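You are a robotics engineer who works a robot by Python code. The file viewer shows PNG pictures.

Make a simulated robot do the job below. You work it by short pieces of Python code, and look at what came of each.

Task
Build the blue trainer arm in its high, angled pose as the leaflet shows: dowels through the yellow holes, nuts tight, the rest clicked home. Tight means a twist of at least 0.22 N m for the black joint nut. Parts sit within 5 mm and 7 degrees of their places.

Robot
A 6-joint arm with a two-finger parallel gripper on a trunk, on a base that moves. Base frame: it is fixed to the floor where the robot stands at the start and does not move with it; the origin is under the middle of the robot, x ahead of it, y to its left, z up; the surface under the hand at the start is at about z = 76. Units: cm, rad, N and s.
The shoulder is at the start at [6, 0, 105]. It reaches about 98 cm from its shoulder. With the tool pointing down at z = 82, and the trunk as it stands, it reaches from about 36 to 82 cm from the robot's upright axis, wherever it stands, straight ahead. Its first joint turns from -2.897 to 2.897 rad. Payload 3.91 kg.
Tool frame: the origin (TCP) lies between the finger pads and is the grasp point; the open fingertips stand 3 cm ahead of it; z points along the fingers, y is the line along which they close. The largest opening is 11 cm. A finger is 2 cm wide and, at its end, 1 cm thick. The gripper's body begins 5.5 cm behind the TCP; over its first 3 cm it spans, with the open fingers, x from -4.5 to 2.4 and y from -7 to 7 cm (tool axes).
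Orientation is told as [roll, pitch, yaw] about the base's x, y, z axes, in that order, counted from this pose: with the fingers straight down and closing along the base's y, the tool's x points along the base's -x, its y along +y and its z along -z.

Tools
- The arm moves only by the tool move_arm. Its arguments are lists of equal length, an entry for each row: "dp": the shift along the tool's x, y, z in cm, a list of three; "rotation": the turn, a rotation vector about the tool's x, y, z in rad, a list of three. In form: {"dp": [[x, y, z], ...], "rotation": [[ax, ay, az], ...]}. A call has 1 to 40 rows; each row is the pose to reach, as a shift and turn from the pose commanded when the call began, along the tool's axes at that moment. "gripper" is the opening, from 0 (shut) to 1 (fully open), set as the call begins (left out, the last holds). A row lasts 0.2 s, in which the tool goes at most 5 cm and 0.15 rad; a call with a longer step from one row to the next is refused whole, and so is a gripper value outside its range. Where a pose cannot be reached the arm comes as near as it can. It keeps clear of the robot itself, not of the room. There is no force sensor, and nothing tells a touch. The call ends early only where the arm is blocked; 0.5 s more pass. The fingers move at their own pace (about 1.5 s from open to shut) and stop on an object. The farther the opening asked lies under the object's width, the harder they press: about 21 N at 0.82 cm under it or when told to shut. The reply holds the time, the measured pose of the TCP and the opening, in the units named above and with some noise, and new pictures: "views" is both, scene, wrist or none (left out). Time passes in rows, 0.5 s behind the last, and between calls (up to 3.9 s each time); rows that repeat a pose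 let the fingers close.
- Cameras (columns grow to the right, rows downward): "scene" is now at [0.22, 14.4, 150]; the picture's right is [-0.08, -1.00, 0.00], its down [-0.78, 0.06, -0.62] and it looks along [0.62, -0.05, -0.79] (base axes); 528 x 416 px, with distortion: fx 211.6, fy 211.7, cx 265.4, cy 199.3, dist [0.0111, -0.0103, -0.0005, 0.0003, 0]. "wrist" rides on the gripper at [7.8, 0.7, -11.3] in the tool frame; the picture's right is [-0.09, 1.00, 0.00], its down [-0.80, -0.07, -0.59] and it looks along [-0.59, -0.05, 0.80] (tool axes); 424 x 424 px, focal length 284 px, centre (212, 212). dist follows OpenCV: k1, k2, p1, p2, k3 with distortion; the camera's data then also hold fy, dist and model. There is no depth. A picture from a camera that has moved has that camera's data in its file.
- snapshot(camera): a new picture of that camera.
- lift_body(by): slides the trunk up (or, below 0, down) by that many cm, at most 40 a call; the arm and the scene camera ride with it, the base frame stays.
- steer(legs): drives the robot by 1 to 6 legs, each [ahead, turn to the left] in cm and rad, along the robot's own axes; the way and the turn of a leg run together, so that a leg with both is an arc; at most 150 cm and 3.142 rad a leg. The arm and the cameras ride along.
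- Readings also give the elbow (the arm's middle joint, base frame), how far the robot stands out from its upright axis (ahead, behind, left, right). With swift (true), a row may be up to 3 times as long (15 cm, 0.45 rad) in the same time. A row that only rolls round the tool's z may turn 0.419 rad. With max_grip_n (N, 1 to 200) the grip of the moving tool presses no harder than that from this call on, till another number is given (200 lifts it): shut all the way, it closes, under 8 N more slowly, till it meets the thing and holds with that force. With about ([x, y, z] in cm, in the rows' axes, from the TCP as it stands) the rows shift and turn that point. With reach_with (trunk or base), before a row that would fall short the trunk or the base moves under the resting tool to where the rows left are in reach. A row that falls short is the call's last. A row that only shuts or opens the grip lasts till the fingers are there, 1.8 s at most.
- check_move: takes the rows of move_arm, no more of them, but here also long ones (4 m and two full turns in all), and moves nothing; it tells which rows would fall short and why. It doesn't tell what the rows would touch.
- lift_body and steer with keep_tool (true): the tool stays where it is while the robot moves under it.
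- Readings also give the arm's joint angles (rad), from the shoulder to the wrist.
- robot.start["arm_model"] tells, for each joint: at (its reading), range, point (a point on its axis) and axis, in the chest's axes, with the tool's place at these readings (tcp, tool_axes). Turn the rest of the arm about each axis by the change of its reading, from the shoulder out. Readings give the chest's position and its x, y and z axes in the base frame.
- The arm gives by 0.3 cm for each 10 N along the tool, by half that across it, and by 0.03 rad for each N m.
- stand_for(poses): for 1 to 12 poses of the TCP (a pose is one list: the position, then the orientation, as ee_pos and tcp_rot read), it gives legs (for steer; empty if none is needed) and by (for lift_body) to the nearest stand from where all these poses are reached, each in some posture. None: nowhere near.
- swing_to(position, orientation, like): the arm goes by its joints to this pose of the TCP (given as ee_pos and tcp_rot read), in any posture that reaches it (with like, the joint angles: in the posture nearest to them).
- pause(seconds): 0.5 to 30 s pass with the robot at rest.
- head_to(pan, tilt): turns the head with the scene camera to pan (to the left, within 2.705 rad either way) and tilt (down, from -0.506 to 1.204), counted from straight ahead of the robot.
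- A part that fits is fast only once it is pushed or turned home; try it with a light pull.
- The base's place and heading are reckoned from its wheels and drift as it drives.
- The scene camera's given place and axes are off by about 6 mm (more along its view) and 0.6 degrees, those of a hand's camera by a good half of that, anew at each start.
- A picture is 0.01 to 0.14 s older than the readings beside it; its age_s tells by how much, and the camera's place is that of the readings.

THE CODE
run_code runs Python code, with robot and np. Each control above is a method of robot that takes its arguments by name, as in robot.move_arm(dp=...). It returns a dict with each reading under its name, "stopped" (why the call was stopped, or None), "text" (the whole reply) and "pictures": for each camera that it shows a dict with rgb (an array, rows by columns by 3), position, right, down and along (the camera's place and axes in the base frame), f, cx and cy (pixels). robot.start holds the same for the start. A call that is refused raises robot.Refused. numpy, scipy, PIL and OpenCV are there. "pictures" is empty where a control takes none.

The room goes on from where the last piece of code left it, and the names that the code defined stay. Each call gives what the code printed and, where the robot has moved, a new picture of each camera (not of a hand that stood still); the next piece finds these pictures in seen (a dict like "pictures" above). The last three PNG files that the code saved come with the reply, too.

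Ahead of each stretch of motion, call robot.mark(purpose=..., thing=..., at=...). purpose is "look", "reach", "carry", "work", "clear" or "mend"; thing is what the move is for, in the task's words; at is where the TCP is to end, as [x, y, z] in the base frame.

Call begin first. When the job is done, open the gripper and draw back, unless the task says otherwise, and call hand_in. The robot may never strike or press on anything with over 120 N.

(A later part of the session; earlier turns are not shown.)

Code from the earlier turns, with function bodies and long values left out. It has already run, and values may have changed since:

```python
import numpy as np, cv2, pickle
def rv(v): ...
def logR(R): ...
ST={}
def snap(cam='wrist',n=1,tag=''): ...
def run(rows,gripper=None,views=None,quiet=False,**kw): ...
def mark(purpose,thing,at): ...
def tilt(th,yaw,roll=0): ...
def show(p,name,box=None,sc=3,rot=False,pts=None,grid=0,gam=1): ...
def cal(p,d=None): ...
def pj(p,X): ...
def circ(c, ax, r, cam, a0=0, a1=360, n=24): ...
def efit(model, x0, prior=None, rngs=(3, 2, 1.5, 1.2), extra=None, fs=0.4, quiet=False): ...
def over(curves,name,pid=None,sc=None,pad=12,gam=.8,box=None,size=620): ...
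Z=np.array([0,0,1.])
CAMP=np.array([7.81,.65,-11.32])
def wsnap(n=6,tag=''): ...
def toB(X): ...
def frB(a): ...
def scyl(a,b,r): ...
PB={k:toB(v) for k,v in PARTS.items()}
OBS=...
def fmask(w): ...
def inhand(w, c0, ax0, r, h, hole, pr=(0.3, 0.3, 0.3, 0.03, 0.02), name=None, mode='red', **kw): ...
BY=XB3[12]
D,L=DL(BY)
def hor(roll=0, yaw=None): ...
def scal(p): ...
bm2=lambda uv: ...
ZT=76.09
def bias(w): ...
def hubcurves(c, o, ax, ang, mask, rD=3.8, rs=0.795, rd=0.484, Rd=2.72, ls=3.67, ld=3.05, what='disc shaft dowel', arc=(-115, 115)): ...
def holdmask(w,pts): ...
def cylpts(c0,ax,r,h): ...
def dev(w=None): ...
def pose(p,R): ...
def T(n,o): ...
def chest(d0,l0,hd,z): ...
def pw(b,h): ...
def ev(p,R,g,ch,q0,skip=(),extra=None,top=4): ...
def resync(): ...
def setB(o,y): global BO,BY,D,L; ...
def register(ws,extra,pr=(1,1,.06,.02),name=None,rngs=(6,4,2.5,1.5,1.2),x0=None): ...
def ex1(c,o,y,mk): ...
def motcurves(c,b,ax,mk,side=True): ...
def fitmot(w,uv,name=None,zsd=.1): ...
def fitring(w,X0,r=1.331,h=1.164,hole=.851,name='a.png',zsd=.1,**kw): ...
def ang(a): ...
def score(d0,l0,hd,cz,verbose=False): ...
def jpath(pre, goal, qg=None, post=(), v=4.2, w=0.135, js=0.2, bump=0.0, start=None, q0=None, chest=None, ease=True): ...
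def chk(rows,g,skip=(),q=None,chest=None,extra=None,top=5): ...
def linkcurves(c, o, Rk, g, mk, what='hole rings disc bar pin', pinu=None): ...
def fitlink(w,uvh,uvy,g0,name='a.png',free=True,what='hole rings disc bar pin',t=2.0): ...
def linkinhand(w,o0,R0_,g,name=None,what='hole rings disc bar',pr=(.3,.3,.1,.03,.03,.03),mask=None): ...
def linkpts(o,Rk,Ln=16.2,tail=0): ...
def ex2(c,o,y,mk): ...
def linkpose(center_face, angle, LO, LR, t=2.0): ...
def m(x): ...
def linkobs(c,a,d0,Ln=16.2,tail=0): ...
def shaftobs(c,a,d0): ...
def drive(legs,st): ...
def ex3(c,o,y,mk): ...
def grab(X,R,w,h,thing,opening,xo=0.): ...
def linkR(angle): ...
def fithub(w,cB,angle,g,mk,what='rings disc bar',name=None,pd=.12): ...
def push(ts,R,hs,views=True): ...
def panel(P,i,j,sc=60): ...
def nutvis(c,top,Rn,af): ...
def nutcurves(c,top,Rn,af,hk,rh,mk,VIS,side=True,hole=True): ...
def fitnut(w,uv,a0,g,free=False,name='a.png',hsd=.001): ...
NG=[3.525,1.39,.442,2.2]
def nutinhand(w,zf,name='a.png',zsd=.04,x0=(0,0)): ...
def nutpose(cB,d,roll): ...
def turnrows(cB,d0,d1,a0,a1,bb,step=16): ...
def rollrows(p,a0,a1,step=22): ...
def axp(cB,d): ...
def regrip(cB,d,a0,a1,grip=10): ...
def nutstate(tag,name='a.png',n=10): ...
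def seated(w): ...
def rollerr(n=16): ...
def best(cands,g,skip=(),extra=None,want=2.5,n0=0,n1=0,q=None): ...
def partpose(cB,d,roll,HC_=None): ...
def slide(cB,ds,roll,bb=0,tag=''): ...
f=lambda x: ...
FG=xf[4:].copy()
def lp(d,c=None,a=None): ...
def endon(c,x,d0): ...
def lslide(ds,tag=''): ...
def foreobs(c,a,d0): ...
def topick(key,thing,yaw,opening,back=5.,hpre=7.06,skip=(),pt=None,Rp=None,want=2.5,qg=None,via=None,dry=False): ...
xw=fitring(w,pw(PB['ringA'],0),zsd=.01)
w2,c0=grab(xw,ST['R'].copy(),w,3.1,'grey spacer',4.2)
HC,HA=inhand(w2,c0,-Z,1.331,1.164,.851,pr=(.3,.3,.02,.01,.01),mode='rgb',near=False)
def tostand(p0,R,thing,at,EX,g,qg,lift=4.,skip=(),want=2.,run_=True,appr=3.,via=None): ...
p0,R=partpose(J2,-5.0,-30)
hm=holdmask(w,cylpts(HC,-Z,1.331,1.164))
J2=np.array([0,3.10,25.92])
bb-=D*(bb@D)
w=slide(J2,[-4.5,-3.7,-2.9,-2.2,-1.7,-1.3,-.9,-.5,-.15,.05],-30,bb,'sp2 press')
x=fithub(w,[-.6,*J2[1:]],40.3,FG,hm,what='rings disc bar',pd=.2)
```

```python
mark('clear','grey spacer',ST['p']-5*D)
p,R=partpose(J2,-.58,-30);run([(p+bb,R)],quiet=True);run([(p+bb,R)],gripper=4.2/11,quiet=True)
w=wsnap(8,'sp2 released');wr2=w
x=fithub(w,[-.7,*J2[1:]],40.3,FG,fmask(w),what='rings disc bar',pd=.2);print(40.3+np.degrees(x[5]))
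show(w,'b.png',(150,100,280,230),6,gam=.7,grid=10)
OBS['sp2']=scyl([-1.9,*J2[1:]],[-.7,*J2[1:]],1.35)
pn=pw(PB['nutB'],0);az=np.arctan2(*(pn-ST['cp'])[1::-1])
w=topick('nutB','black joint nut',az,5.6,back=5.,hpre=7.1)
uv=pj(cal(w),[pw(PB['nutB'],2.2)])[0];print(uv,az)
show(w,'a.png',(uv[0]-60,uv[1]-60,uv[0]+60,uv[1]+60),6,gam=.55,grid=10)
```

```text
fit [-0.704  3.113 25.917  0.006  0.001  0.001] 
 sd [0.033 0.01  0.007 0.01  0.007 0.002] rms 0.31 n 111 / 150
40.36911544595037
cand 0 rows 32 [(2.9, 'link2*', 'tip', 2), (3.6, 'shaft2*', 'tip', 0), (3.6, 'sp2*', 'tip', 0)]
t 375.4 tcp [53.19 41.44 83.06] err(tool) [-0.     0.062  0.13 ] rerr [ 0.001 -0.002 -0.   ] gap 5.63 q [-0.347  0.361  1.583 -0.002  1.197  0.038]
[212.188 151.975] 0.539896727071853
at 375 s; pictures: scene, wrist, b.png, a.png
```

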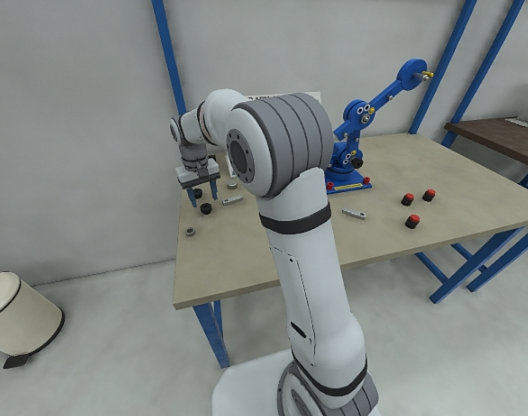

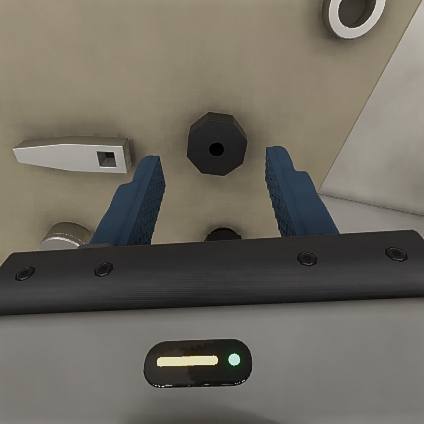

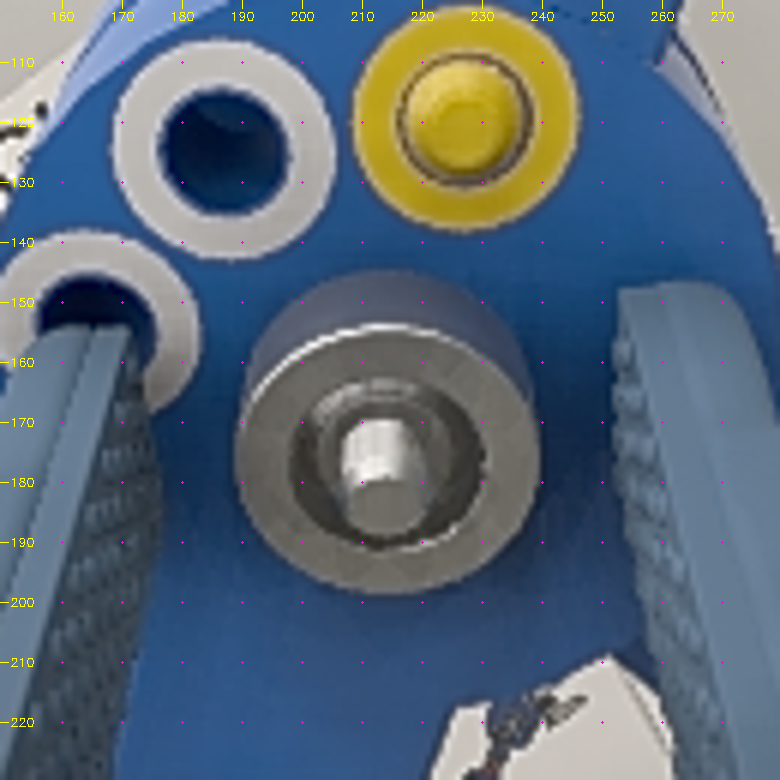

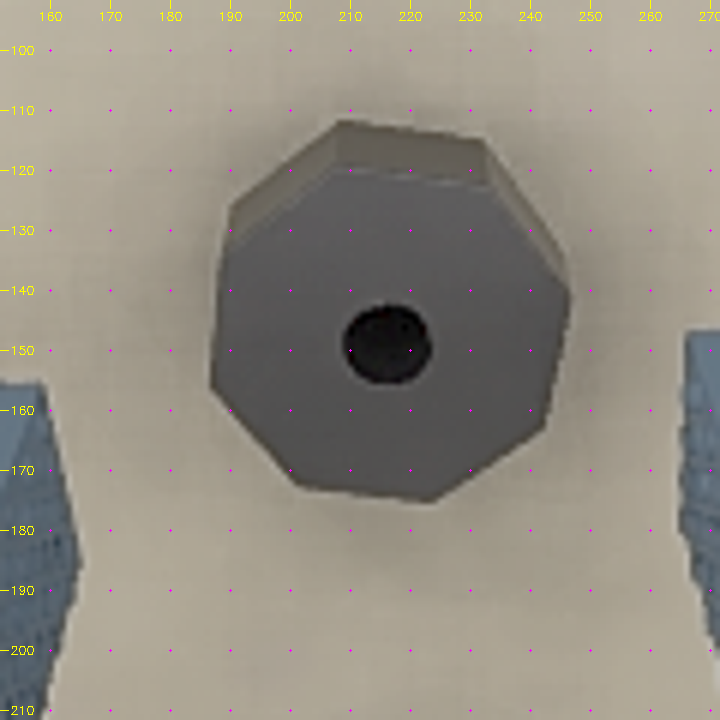

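```python
wn=w;xn=fitnut(wn,(216.2,149),az-.23,NG,False,name=None);print(toB(xn[:3]),xn[3]-az)
print(ev(np.r_[xn[:2],ZT+3.15],tilt(0,xn[3]),5.,None,ST['q'],skip=('nutB','table')))
w2,c0=grab(xn,tilt(0,xn[3]),wn,3.15,'black joint nut',5.0);print(c0)
hn,_=nutinhand(w2,c0[2],None);assert 3.35<ST['gap']<3.55
OBS.pop('nutB')
HN=np.array([hn[0]-2.2*_[0]+.1,hn[1]-2.2*_[1],c0[2]]);print(HN)
JE=np.array([0,3.08,25.975]);A0=215
p0,R=nutpose(JE,-4.0,A0);NP=np.c_[cylpts(HN,-Z,1.9,2.2),np.zeros(48)]
w=tostand(p0,R,'black joint nut',nutpose(JE,-1.9,A0)[0],NP,3.45,[1,0,2.1,1.9,1.1,-2.8],lift=4)
nutinhand(w,HN[2],None)
hm=holdmask(w,cylpts(HN,-Z,1.95,2.2));c=cal(w)
f=lambda x:[(c,circ(frB([x[0]+.08,x[1],x[2]]),D,3.81,c,-45,100,30),'blue',hm),(c,circ(frB([x[0]+.08,x[1],x[2]]),D,3.81,c,-100,-45,10),'blue',hm)]+linkcurves(c,frB(x[:3]),linkR(np.radians(40.3)),FG,hm,'rings bar')+[(c,circ(frB(x[:3]),D,1.331,c,-60,60,12),'blue',hm)]
over(f([-.7,3.08,25.975]),'a.png',size=900)
```

```text
fit [52.949 41.518 78.29   0.323  3.525  1.39   0.442] 
 sd [0.005 0.004 0.001 0.011 0.    0.    0.   ] rms 0.23 n 77 / 79
[-0.534 52.368  1.046] -0.21649601847588068
  q [-0.35  0.38  1.66 -0.    1.1   0.26] err 0.0 [(2.2, 'jawB*', 'finger', 0), (5.7, 'ringB*', 'finger', 0), (6.4, 'nutC*', 'tip', 0), (6.8, 'nutC', 'body', 0)]
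[-0.347  0.385  1.656 -0.     1.101  0.256]
t 377.7 tcp [52.96 41.56 79.23] err(tool) [-0.009  0.084  0.082] rerr [-0.001  0.002 -0.001] gap 3.47 q [-0.349  0.386  1.653  0.002  1.103  0.255]
gap 3.47 bias [-0.043  0.049 -0.007]
[-0.015 -0.016  3.215]
fit [-0.114 -0.016  1.026 -0.008  0.024 -0.   ] 
 sd [0.01  0.005 0.019 0.007 0.005 0.008] rms 0.26 n 93 / 93
[-0.014 -0.016  3.215]
cand 0 rows 21 [(2.1, 'shaft2*', 'part', 18), (2.2, 'sp2*', 'part', 18), (3.3, 'link2*', 'part', 18)]
t 382.4 tcp [ 57.34  -8.02 102.99] err(tool) [0.172 0.118 0.027] rerr [-0.001 -0.001 -0.005] gap 3.47 q [ 0.939  0.003  2.07   1.915  1.021 -2.786]
bias B [ 0.015  0.026 -0.172] [-0.001 -0.001 -0.004]
fit [-0.093 -0.018  1.015 -0.014  0.019 -0.001] 
 sd [0.012 0.005 0.021 0.008 0.006 0.009] rms 0.38 n 89 / 93
at 382 s; pictures: scene, wrist, a.png
```

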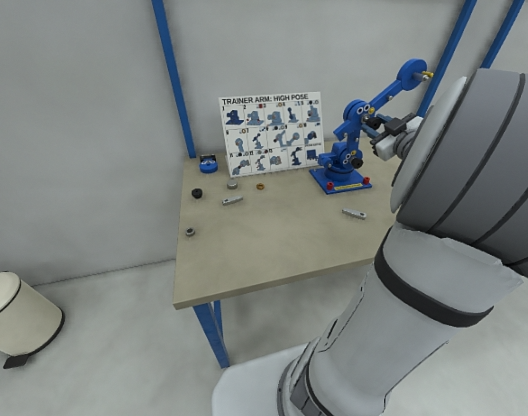

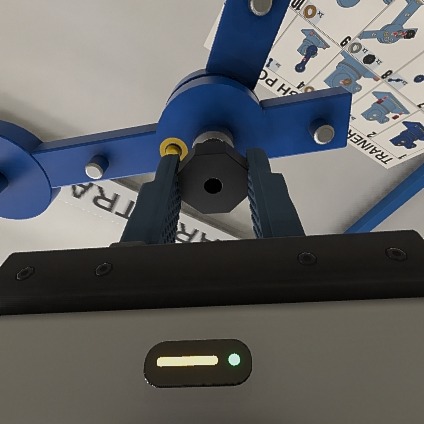

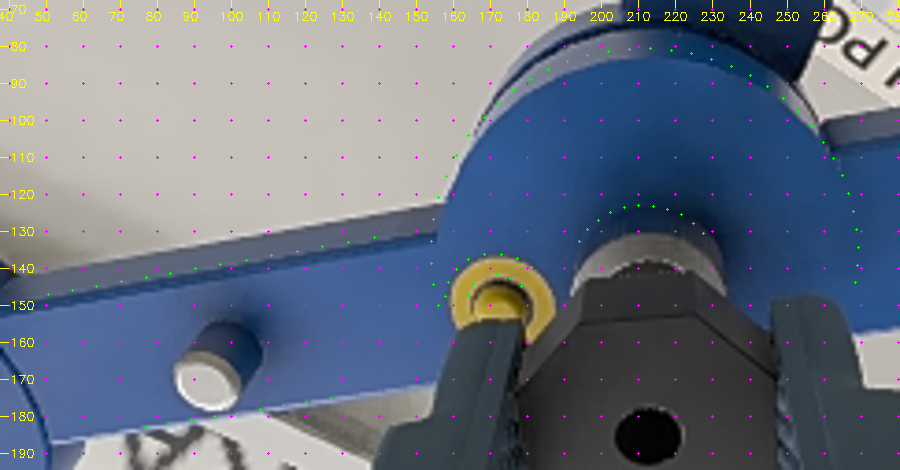

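```python
for i in range(2):
    x=efit(f,[-.7,3.2,26.05],[(.05,.5)[i],.3,.3],rngs=(4,3,2,1.5,1.2))
over(f(x),'a.png',size=1100)
print('raw cam',toB(w['raw'][0]-w['Rt']@CAMP),'ee',toB(w['ee']),'kp',toB(w['kp']),'cmd',toB(w['cp']))
print([logR(w['cR'].T@r) for r in(w['raw'][1],w['eR'],w['kR'])])
```

```text
fit [-0.55   3.218 26.072] 
 sd [0.036 0.008 0.013] rms 0.41 n 70 / 182
fit [-0.525  3.221 26.079] 
 sd [0.037 0.008 0.013] rms 0.41 n 70 / 182
raw cam [-7.245  3.053 25.778] ee [-7.188  3.083 25.746] kp [-7.131  3.273 25.737] cmd [-7.215  3.085 25.955]
[array([-0.001, -0.002, -0.004]), array([-0.001, -0.001, -0.005]), array([-0.001, -0.002, -0.004])]
at 382 s; pictures: a.png
```

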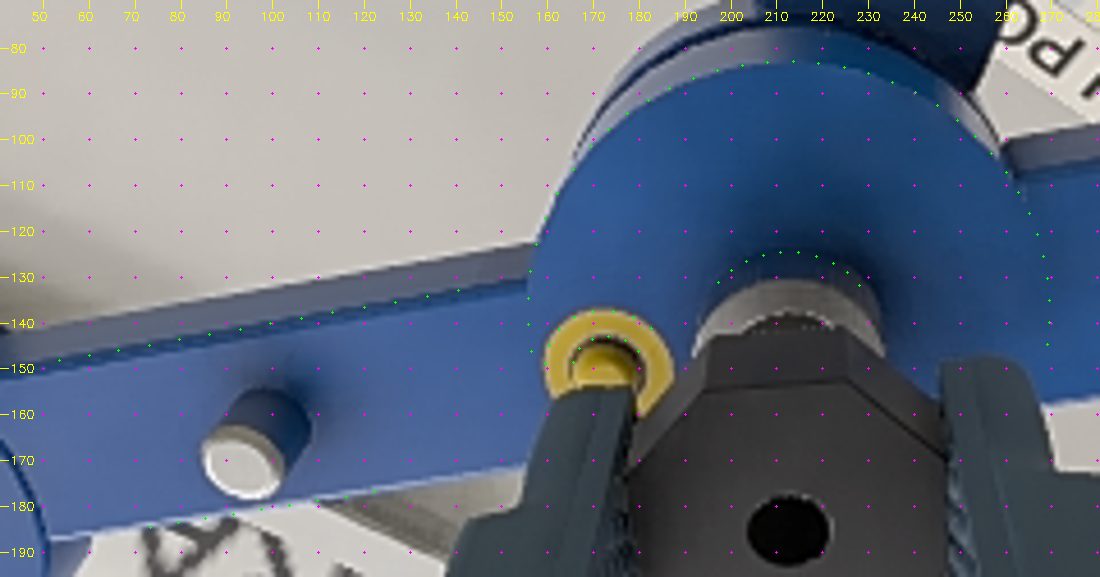

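```python
JE=np.array([0,3.12,25.97]);HN=np.array([0,-.015,3.21]);bb=.11*Z;R=hor(A0)
run([(nutpose(JE,d,A0)[0]+bb,R) for d in(-3.6,-3.2,-2.9,-2.65,-2.45,-2.3,-2.2)],quiet=True)
w=nutstate('n2 touch');print(toB(w['P']))
```

```text
n2 touch give [ 0.047  0.056 -0.194] twist -0.003 face [-2.392  3.101 25.971] gap 3.47 inhand [-0.077 -0.024  1.012 -0.005] J7 -2.787
[-5.604  3.151 26.001]
at 384 s; pictures: scene, wrist, a.png
```

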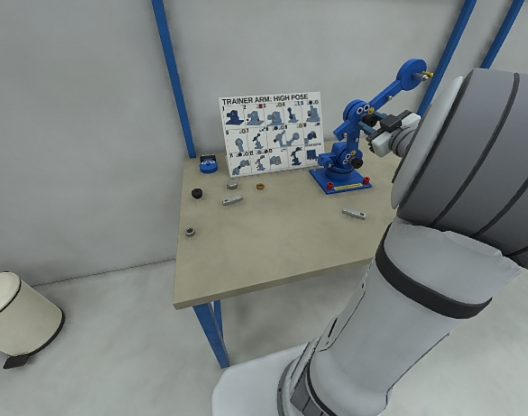

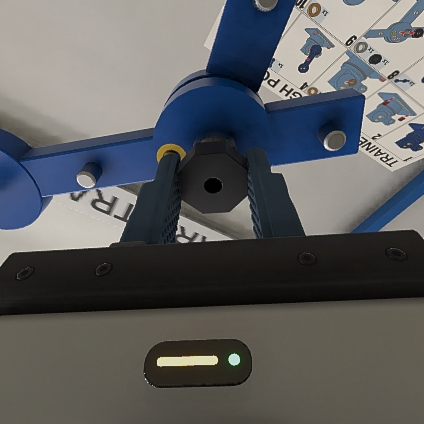

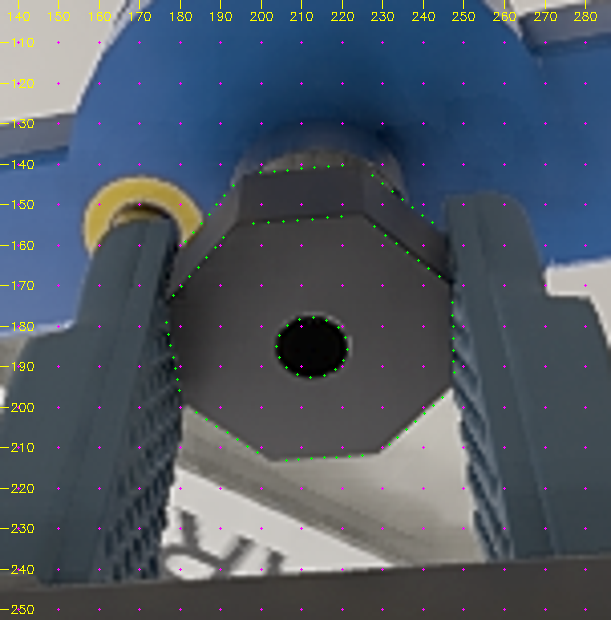

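```python
def tp(c,d): return frB([d,c[1],c[2]])
mark('work','black joint nut',tp(JE,-5.1))
JE=np.array([0,3.11,25.99]);A1=-100
run([(tp(JE,-5.36),hor(A0-3))]+rollrows(tp(JE,-5.36),A0-3,A1,15),max_grip_n=10,quiet=True);w=nutstate('n2 s1',None)
t0=toB(w['P'])[0]
run([(tp(JE,d),hor(A1)) for d in(t0-.05,t0-.2)],quiet=True);w=nutstate('n2 pull')
```

```text
n2 s1 give [-0.077  0.079 -0.131] twist -0.0019 face [-2.256  3.163 25.921] gap 3.46 inhand [-0.083 -0.003  1.035 -0.001] J7 2.712
n2 pull give [-0.062  0.083  0.154] twist -0.0016 face [-2.295  3.154 25.913] gap 3.46 inhand [-0.087 -0.001  1.042 -0.001] J7 2.714
at 389 s; pictures: scene, wrist, a.png
```

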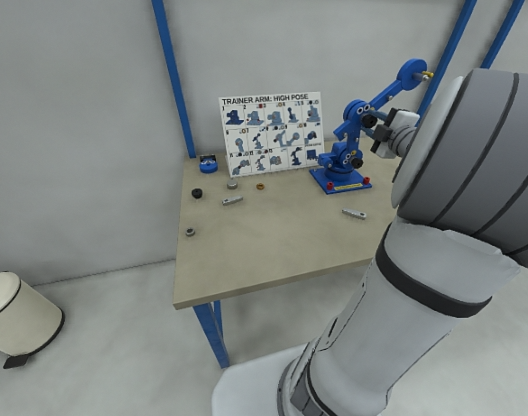

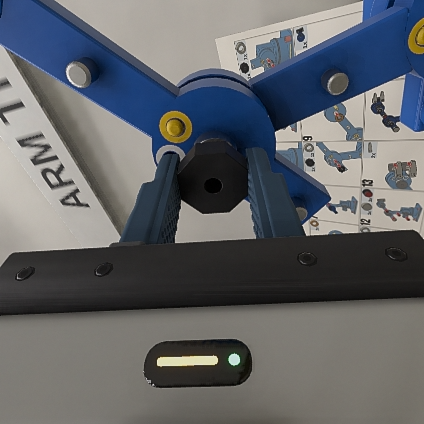

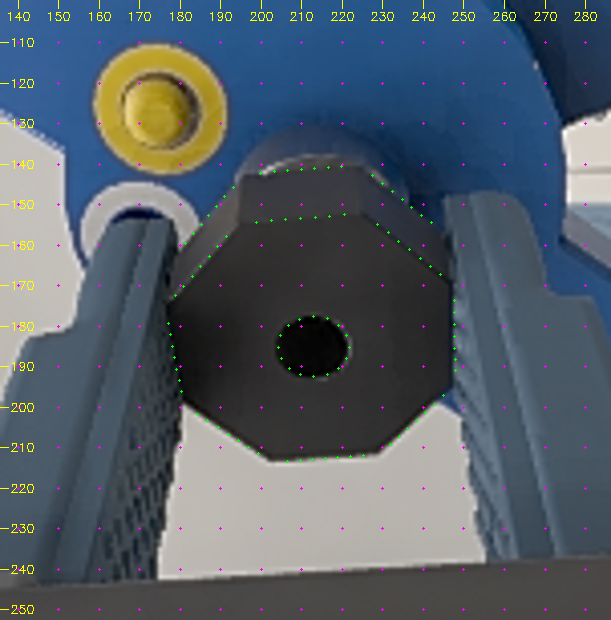

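```python
def stroke(c,t,a0,a1,adv=.11,tag='',upto=None):
    # t: present TCP depth; open, roll back to a0, grip, turn to 'upto' (default a1)
    run([(tp(c,t),hor(a1))],gripper=4.8/11,quiet=True)
    run(rollrows(tp(c,t),a1,a0),quiet=True)
    run([(tp(c,t),hor(a0))],gripper=0,max_grip_n=10,quiet=True)
    assert 3.38<ST['gap']<3.58,ST['gap']
    run(rollrows(tp(c,t+adv*.7),a0,a1 if upto is None else upto,18),quiet=True);return nutstate(tag)
JE=np.array([0,3.13,25.97]);t=-5.45
for k in(2,3,4):
    w=stroke(JE,t,A0,A1,tag='n2 s%d'%k);t+=.11
    if seated(w):break
```

```text
n2 s2 give [0.028 0.036 0.02 ] twist -0.0015 face [-2.251  3.085 25.932] gap 3.48 inhand [-0.096 -0.005  0.901  0.001] J7 2.712
n2 s3 give [-0.05   0.021  0.088] twist -0.0002 face [-2.102  3.203 25.969] gap 3.47 inhand [-0.135 -0.009  0.873  0.007] J7 2.712
n2 s4 give [-0.018 -0.018 -0.056] twist 0.0014 face [-2.097  3.182 26.007] gap 3.51 inhand [-0.155 -0.009  0.911  0.002] J7 2.714
at 420 s; pictures: scene, wrist, a.png
```

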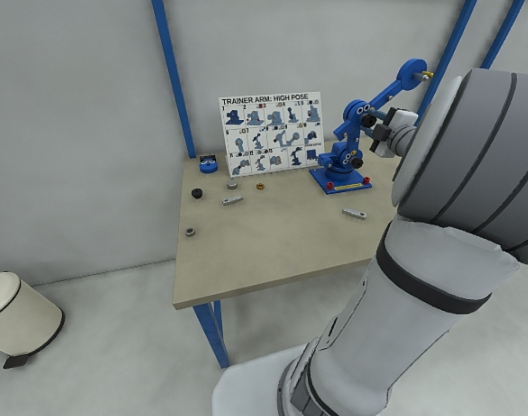

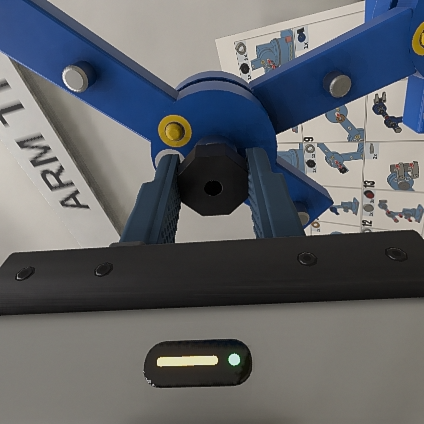

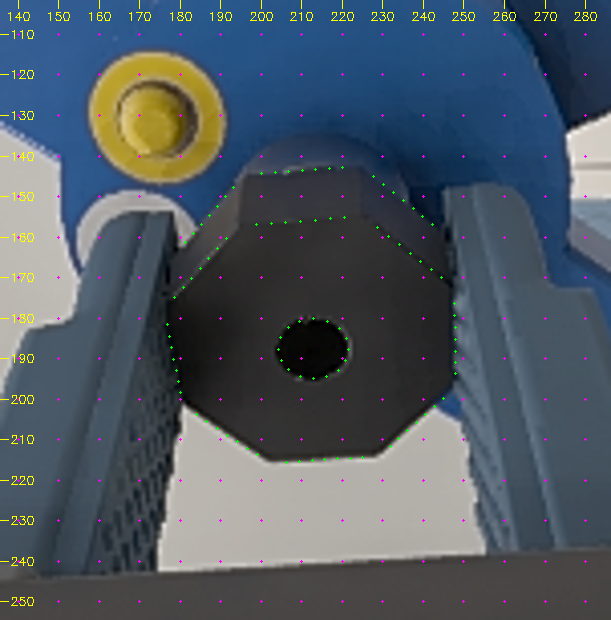

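```python
t=-5.15;a=A0-130
w=stroke(JE,t,A0,A1,adv=.08,tag='n2 s5',upto=a);pp=ST['p'].copy()
while not seated(w) and a>A1+1:
    a2=max(a-37,A1);run(rollrows(pp,a,a2,14),quiet=True);a=a2;w=nutstate('n2 s5 %d'%a)
```

```text
n2 s5 give [ 0.005 -0.014  0.014] twist 0.0018 face [-1.936  3.125 25.941] gap 3.5 inhand [-0.141 -0.014  0.944 -0.004] J7 -0.517
n2 s5 48 give [ 0.004 -0.034  0.032] twist -0.0002 face [-1.931  3.149 25.923] gap 3.5 inhand [-0.146 -0.012  0.931  0.006] J7 0.127
n2 s5 11 give [-0.019 -0.006  0.023] twist -0.009 face [-1.937  3.13  25.911] gap 3.5 inhand [-0.165 -0.006  0.934 -0.012] J7 0.764
n2 s5 -26 give [-0.102  0.027  0.008] twist -0.0056 face [-1.941  3.134 25.896] gap 3.76 inhand [-0.093 -0.004  0.944  0.312] J7 1.412
at 432 s; pictures: scene, wrist, a.png
```

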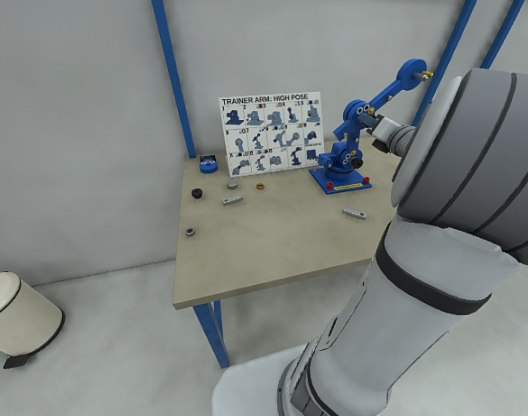

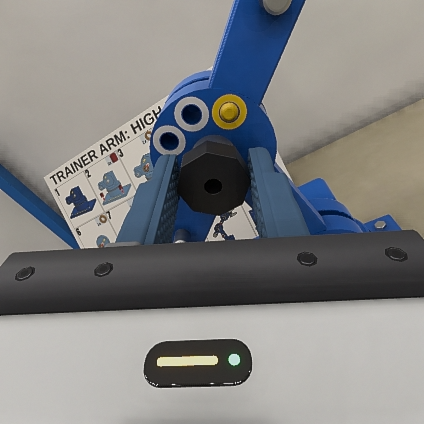

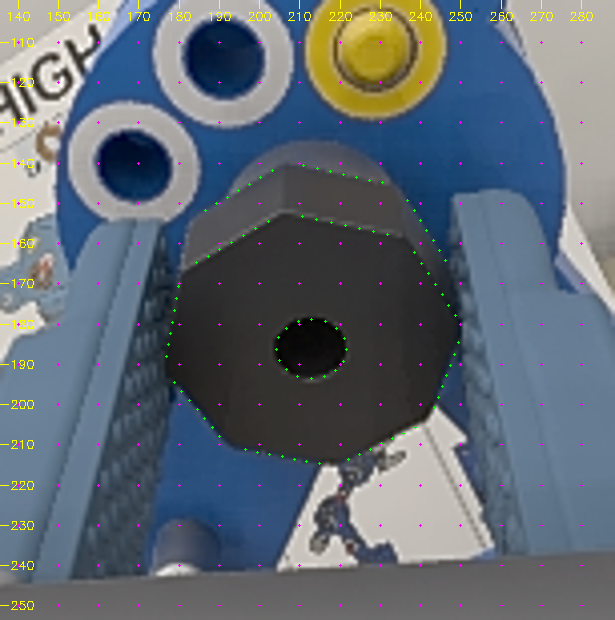

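```python
def finaltwist(pp,a,slip):
    b=a-np.degrees(slip-.008) if slip>0 else a-np.degrees(slip)
    run([(pp,hor(a+(b-a)*f)) for f in((.35,.7,1) if abs(b-a)>8 else (1,))],quiet=True)
    run([(pp,hor(b))],gripper=0,max_grip_n=200,quiet=True);w=nutstate('flat',None);a=b
    for k in range(4):
        a-=1.5;run([(pp,hor(a))],quiet=True);w=nutstate('twist')
        if w['tw']<-.014:break
    return a,w
a,w=finaltwist(pp,a,w['slip']);print(a)
x=fithub(w,[-.7,*J2[1:]],40.3,FG,holdmask(w,cylpts([-.1,0,3.15],-Z,1.95,2.2)),what='rings disc bar',pd=.2,name='b.png');print(40.3+np.degrees(x[5]))
```

```text
flat give [-0.065  0.059  0.014] twist -0.0036 face [-1.914  3.135 25.885] gap 3.45 inhand [-0.123  0.     0.966 -0.001] J7 1.721
twist give [-0.039  0.039  0.021] twist -0.016 face [-1.903  3.133 25.918] gap 3.43 inhand [-0.122  0.     0.97  -0.008] J7 1.735
-44.92461290602598
fit [-0.715  3.169 25.909  0.009  0.007  0.   ] 
 sd [0.028 0.01  0.006 0.01  0.007 0.001] rms 0.3 n 110 / 150
40.31729809785053
at 434 s; pictures: scene, wrist, a.png, b.png
```

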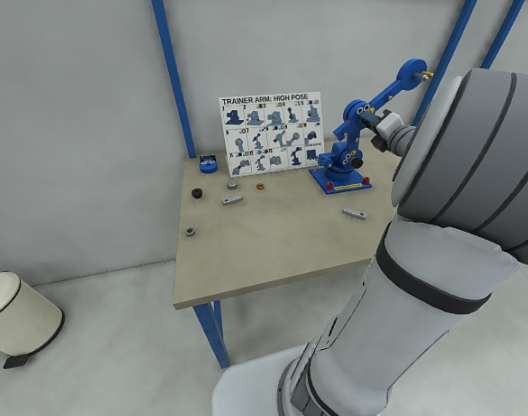

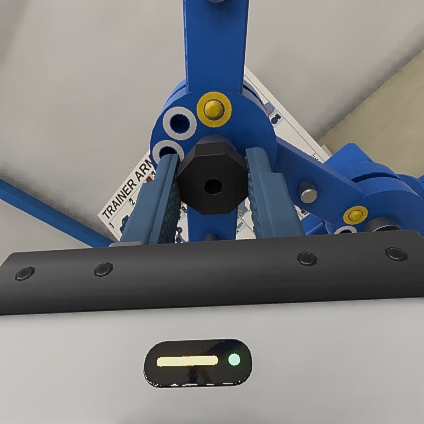

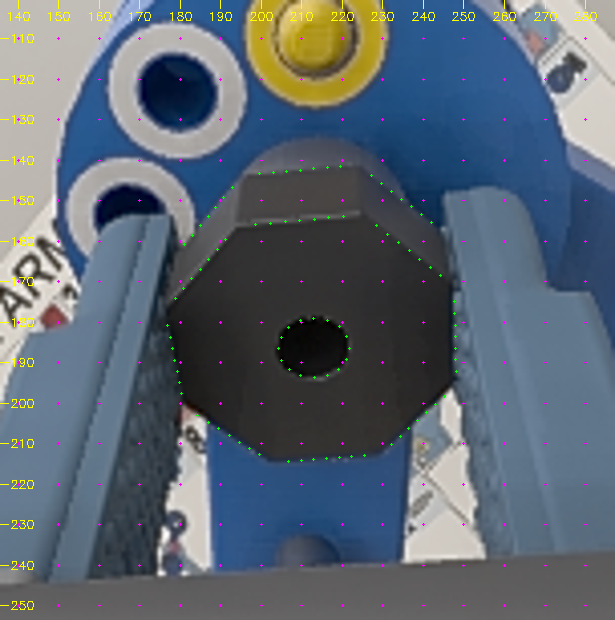

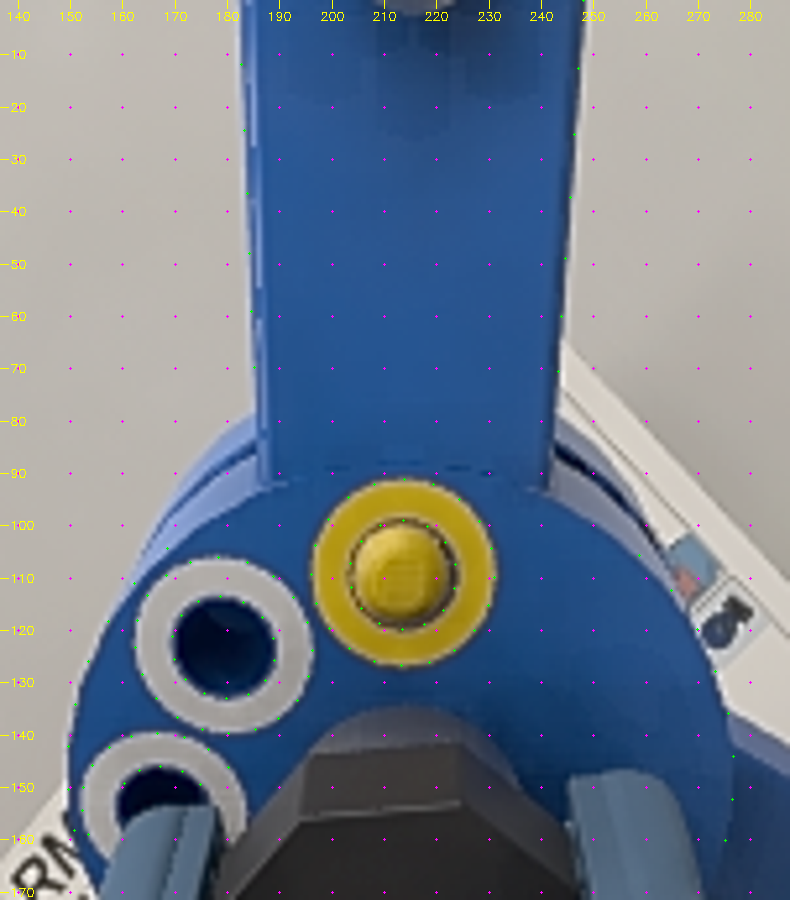

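```python
mark('clear','black joint nut',pp-5*D)
run([(pp,hor(a+1))],quiet=True);run([(pp,hor(a+1))],gripper=5./11,quiet=True)
J2=np.array([0,3.11,25.96]);J3=J2+16*ang(40.3)
OBS['nut2']=scyl([-4.15,*J2[1:]],[-1.9,*J2[1:]],1.92);OBS['link2']=foreobs(J2,40.3,-.7);OBS['shaft3']=shaftobs(J3,0,-.7)
w=topick('washC','brass washer',BY+.05,5.,back=5,hpre=6.56)
xw=fitring(w,pw(PB['washC'],0),1.5,.75,.83,zsd=.01,mode='blue',holemode='blue');print(toB(xw))
```

```text
cand 3 rows 32 [(3.1, 'nut2*', 'tip', 0), (3.4, 'table*', 'tip', 28), (4.6, 'link2', 'body', 12)]
t 441.8 tcp [66.44 23.67 82.49] err(tool) [0.036 0.092 0.16 ] rerr [ 0.     0.001 -0.002] gap 5.04 q [ 0.038  0.51   1.368  0.     1.265 -0.082]
fit [66.461 23.743 76.071] 
 sd [0.014 0.006 0.028] rms 0.43 n 64 / 64
[ 8.72  32.049 -1.172]
at 442 s; pictures: scene, wrist, a.png
```

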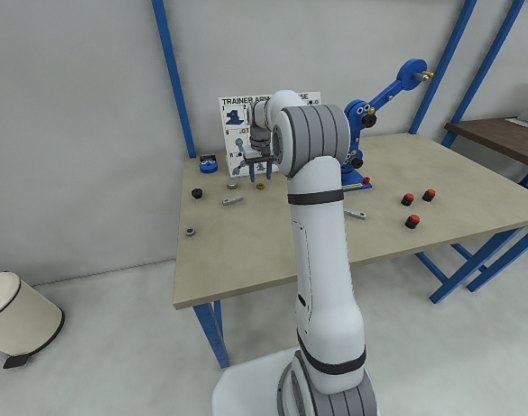

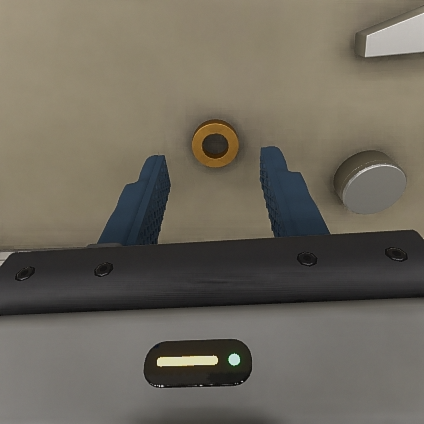

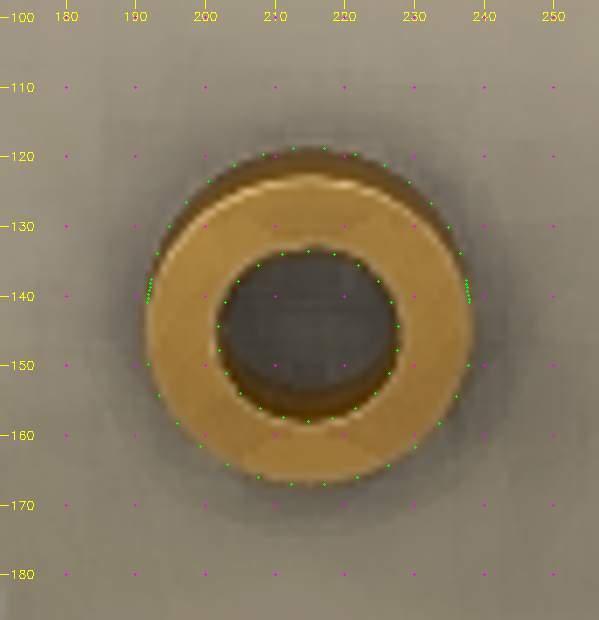

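```python
w2,c0=grab(xw,ST['R'].copy(),w,3.07,'brass washer',4.4);print(c0)
HC,HA=inhand(w2,c0,-Z,1.5,.75,.83,pr=(.3,.3,.02,.01,.01),mode='blue',holemode='blue',near=False)
assert 2.75<ST['gap']<3.0
HC[0]-=.02;HC[2]=c0[2];OBS.pop('washC');RW=-58
p0,R=partpose(J3,-8.4,RW)
w=tostand(p0,R,'brass washer',partpose(J3,-.7,RW)[0],np.c_[cylpts(HC,-Z,1.5,.75),np.zeros(48)],2.9,[1.1,.2,1.5,1.7,1.1,2.4],want=2.5)
inhand(w,HC,-Z,1.5,.75,.83,pr=(.3,.3,.02,.01,.01),mode='red',holemode='red',near=False)
hm=holdmask(w,cylpts(HC,-Z,1.5,.75));c=cal(w)
f=lambda x:hubcurves(c,frB(x[:3]),rv(x[4]*L+x[5]*Z)@D,x[3],hm)
over(f(np.r_[-.7,J3[1:],0,0,0]),'a.png',size=900)
```

```text
t 443.6 tcp [66.59 23.88 79.11] err(tool) [-0.139  0.145  0.126] rerr [-0.     0.001 -0.004] gap 2.91 q [ 0.037  0.532  1.422  0.     1.189 -0.079]
gap 2.91 bias [-0.025  0.083 -0.091]
[ 0.016 -0.038  3.056]
fit [-0.041 -0.005  3.177 -0.007 -0.001] 
 sd [0.022 0.006 0.037 0.011 0.009] rms 0.31 n 64 / 64
cand 3 rows 35 [(3.2, 'shaft3*', 'part', 32), (4.5, 'nut2', 'body', 15), (5.3, 'link2', 'body', 12)]
t 451.0 tcp [ 55.89 -20.83 113.57] err(tool) [-0.053 -0.021  0.026] rerr [ 0.003 -0.002  0.005] gap 2.91 q [1.171 0.147 1.606 1.649 1.171 2.389]
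bias B [0.062 0.029 0.009] [ 0.002 -0.002  0.003]
fit [ 0.01  -0.011  3.14   0.002 -0.006] 
 sd [0.022 0.007 0.042 0.009 0.011] rms 0.37 n 56 / 64
at 451 s; pictures: scene, wrist, a.png
```

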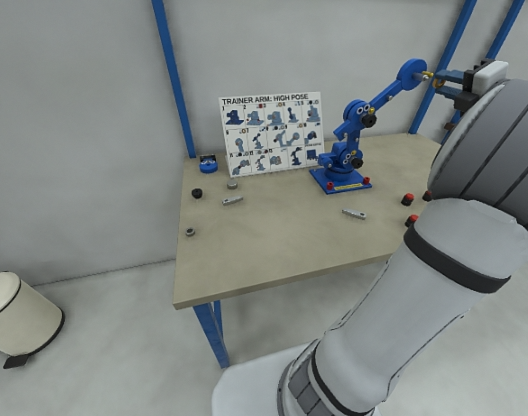

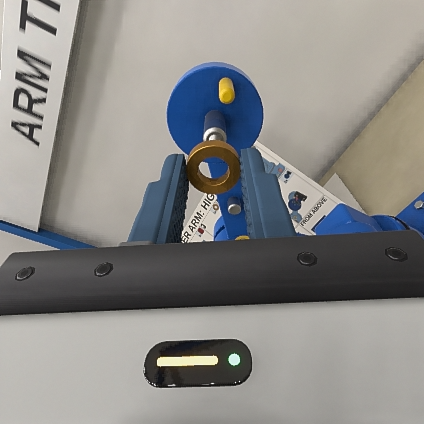

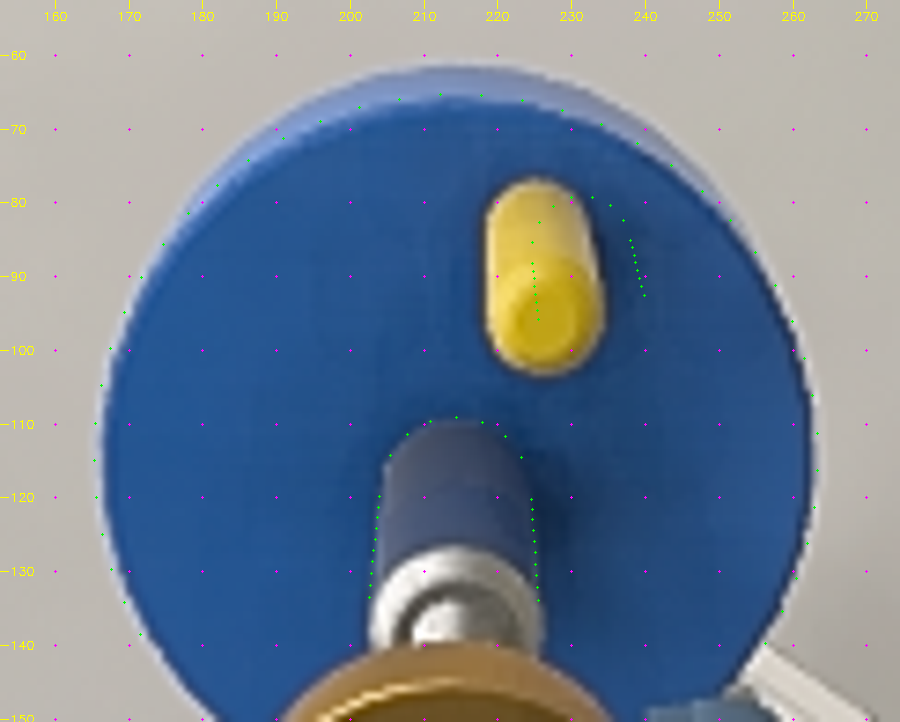

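```python
for pd in(.05,.5):
    x=efit(f,np.r_[-.6,J3[1:],.19,0,0],[pd,.4,.4,.1,.004,.004],rngs=(3,2.5,2,1.5,1.2));print(np.degrees(x[3]))
over(f(x),'b.png',size=700)
assert np.linalg.norm(x[1:3]-J3[1:])<.4 and abs(x[0]+.6)<.4
J3=np.r_[0,x[1:3]];d3=x[0];HC=np.array([.0,-.008,3.07]);bb=-.6*bias(w);bb-=D*(bb@D)
w=slide(J3,d3+np.array([-7.2,-6.4,-5.6,-4.9,-4.4,-3.95,-3.6,-3.25]),RW,bb)
if dev(w)[2]>-.25: w=slide(J3,d3+np.array([-2.6,-1.8,-1.,-.4,0,.25,.38]),RW,bb,'wash3 press')
show(w,'a.png',(130,70,300,240),5,gam=.7)
```

```text
fit [-0.411 -9.012 36.248  0.18   0.003 -0.001] 
 sd [0.042 0.009 0.007 0.004 0.004 0.004] rms 0.23 n 84 / 90
10.307123373481419
fit [-0.378 -9.006 36.245  0.18   0.003 -0.001] 
 sd [0.041 0.009 0.007 0.004 0.004 0.004] rms 0.23 n 84 / 90
10.294483143149565
give [-0.033 -0.019  0.042] rot [ 0.001 -0.001  0.002] face [-3.586 -8.981 36.24 ] gap 2.91
give [ 0.003 -0.014 -0.408] rot [-0.    -0.003  0.001] face [-0.406 -9.012 36.248] gap 2.91
at 455 s; pictures: scene, wrist, b.png, a.png
```

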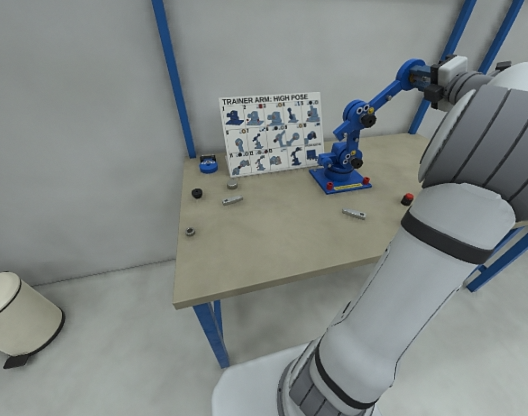

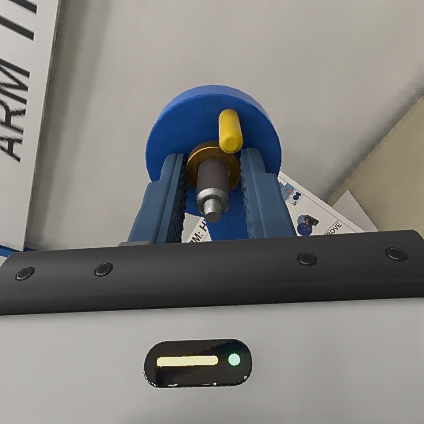

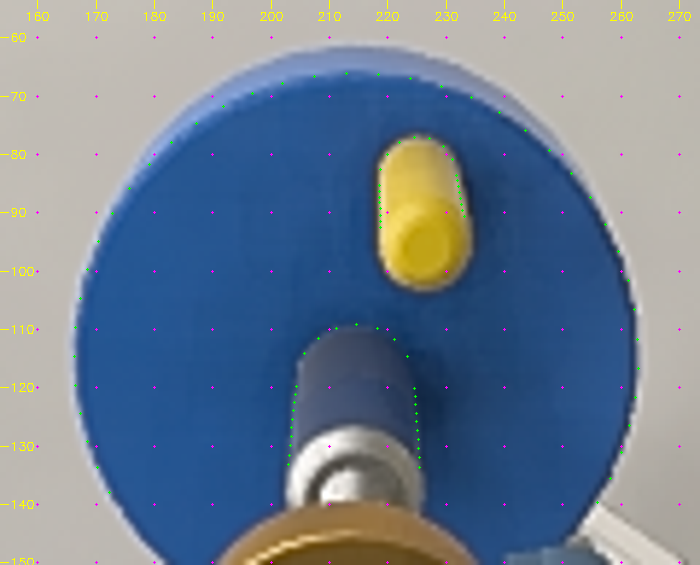

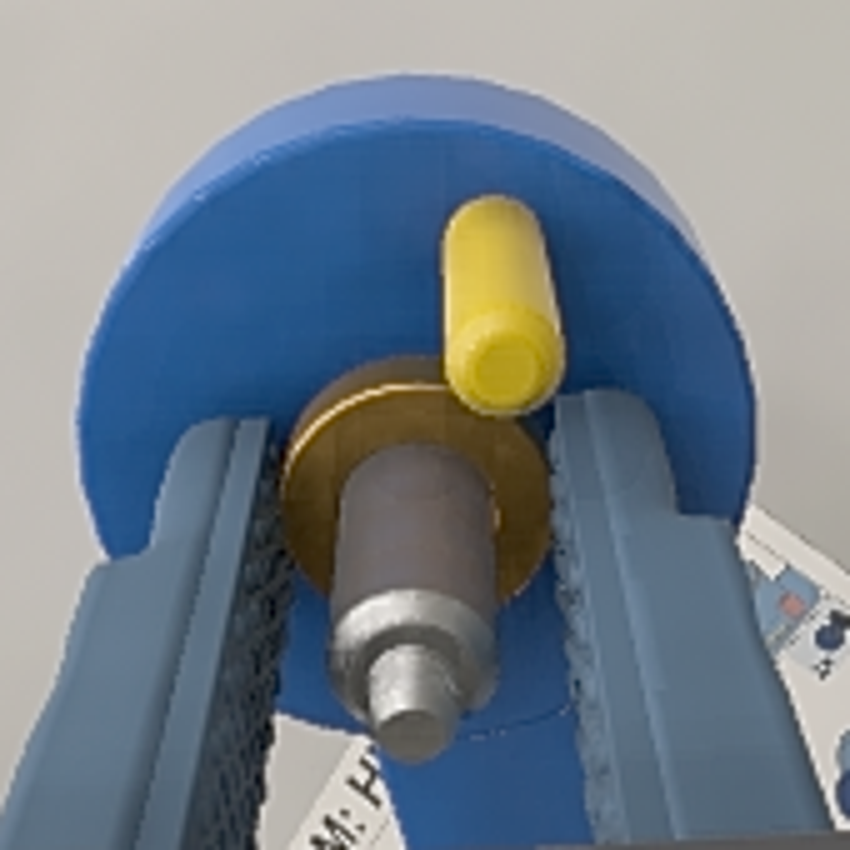

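```python
s=snap('scene',10);sS=scal(s)
show(s,'a.png',(185,135,245,195),14,grid=5,gam=.8)
hB=np.array(PB['head_hole'])
for cz in(77.5,88,96):
    ch=(np.r_[ST['cp'][:2],cz],ST['cR'])
    for th in(10,15,20,30):
        R=tilt(np.radians(th),BY);p=pw(hB,.3+.26*th/15)-2.9*R[:,2]
        print(cz,th,end='');ev(p,R,9.,ch,[-.2,1.1,.6,0,1.2,-.2],skip=('head','table'),top=3)
for k in('leaflet','leafback','post','head','wall'):
    f_=OBS[k];print(k,f_.__qualname__,[c_.cell_contents if not callable(c_.cell_contents) else '' for c_ in f_.__closure__])
```

```text
77.5 10  q [-0.21  1.23  0.12 -0.04  1.62  0.22] err 0.052 [(-0.3, 'leaflet', 'body', 0), (0.8, 'leaflet*', 'finger', 0), (5.8, 'leafback', 'body', 0)]
77.5 15  q [-0.22  1.04  0.5  -0.06  1.34  0.23] err 0.0 [(-0.3, 'leaflet', 'body', 0), (0.3, 'leaflet*', 'finger', 0), (6.5, 'leafback', 'body', 0)]
77.5 20  q [-0.22  0.93  0.74 -0.09  1.14  0.26] err 0.0 [(-0.4, 'leaflet', 'body', 0), (0.1, 'leaflet*', 'finger', 0), (7.3, 'leafback', 'body', 0)]
77.5 30  q [-0.24  0.79  1.04 -0.17  0.81  0.33] err 0.0 [(-0.5, 'leaflet', 'body', 0), (0.1, 'leaflet*', 'finger', 0), (5.5, 'nutC', 'cam', 0)]
88 10  q [-0.21  1.16  0.55 -0.04  1.27  0.23] err 0.0 [(-0.3, 'leaflet', 'body', 0), (0.8, 'leaflet*', 'finger', 0), (5.3, 'leafback', 'arm', 0)]
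88 15  q [-0.22  1.05  0.77 -0.07  1.07  0.25] err 0.0 [(-0.3, 'leaflet', 'body', 0), (0.3, 'leaflet*', 'finger', 0), (6.5, 'leafback', 'body', 0)]
88 20  q [-0.22  0.98  0.93 -0.1   0.9   0.28] err 0.0 [(-0.4, 'leaflet', 'body', 0), (0.1, 'leaflet*', 'finger', 0), (7.3, 'leafback', 'body', 0)]
88 30  q [-0.24  0.88  1.17 -0.22  0.6   0.4 ] err 0.0 [(-0.5, 'leaflet', 'body', 0), (0.1, 'leaflet*', 'finger', 0), (5.5, 'nutC', 'cam', 0)]
96 10  q [-0.21  1.21  0.65 -0.04  1.11  0.24] err 0.0 [(-0.3, 'leaflet', 'body', 0), (0.8, 'leaflet*', 'finger', 0), (5.3, 'leafback', 'arm', 0)]
96 15  q [-0.22  1.13  0.84 -0.07  0.92  0.26] err 0.0 [(-0.3, 'leaflet', 'body', 0), (0.3, 'leaflet*', 'finger', 0), (6.5, 'leafback', 'body', 0)]
96 20  q [-0.22  1.06  0.98 -0.11  0.76  0.3 ] err 0.0 [(-0.4, 'leaflet', 'body', 0), (0.1, 'leaflet*', 'finger', 0), (7.3, 'leafback', 'body', 0)]
96 30  q [-0.24  0.98  1.2  -0.27  0.47  0.46] err 0.0 [(-0.5, 'leaflet', 'body', 0), (0.1, 'leaflet*', 'finger', 0), (5.5, 'nutC', 'cam', 0)]
leaflet sobox.<locals>.<lambda> [array([[ 0.514,  0.   , -0.857],
       [ 0.   ,  1.   ,  0.   ],
       [ 0.857,  0.   ,  0.514]]), array([17.7, 22. , -1.5]), '']
leafback sobox.<locals>.<lambda> [array([[-0.166,  0.   , -0.986],
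       [ 0.   ,  1.   ,  0.   ],
       [ 0.986,  0.   , -0.166]]), array([38. , 22. , -1.2]), '']
post sbox.<locals>.f [array([ 42.,  61., 100.]), array([36., 55.,  0.])]
head union.<locals>.<lambda> [(<function scyl.<locals>.f at 0x7f4c00ed56c0>, <function sobox.<locals>.<lambda> at 0x7f4c00ed5800>)]
wall sbox.<locals>.f [array([ 60., 100., 150.]), array([  41., -100.,  -70.])]
at 455 s; pictures: a.png
```

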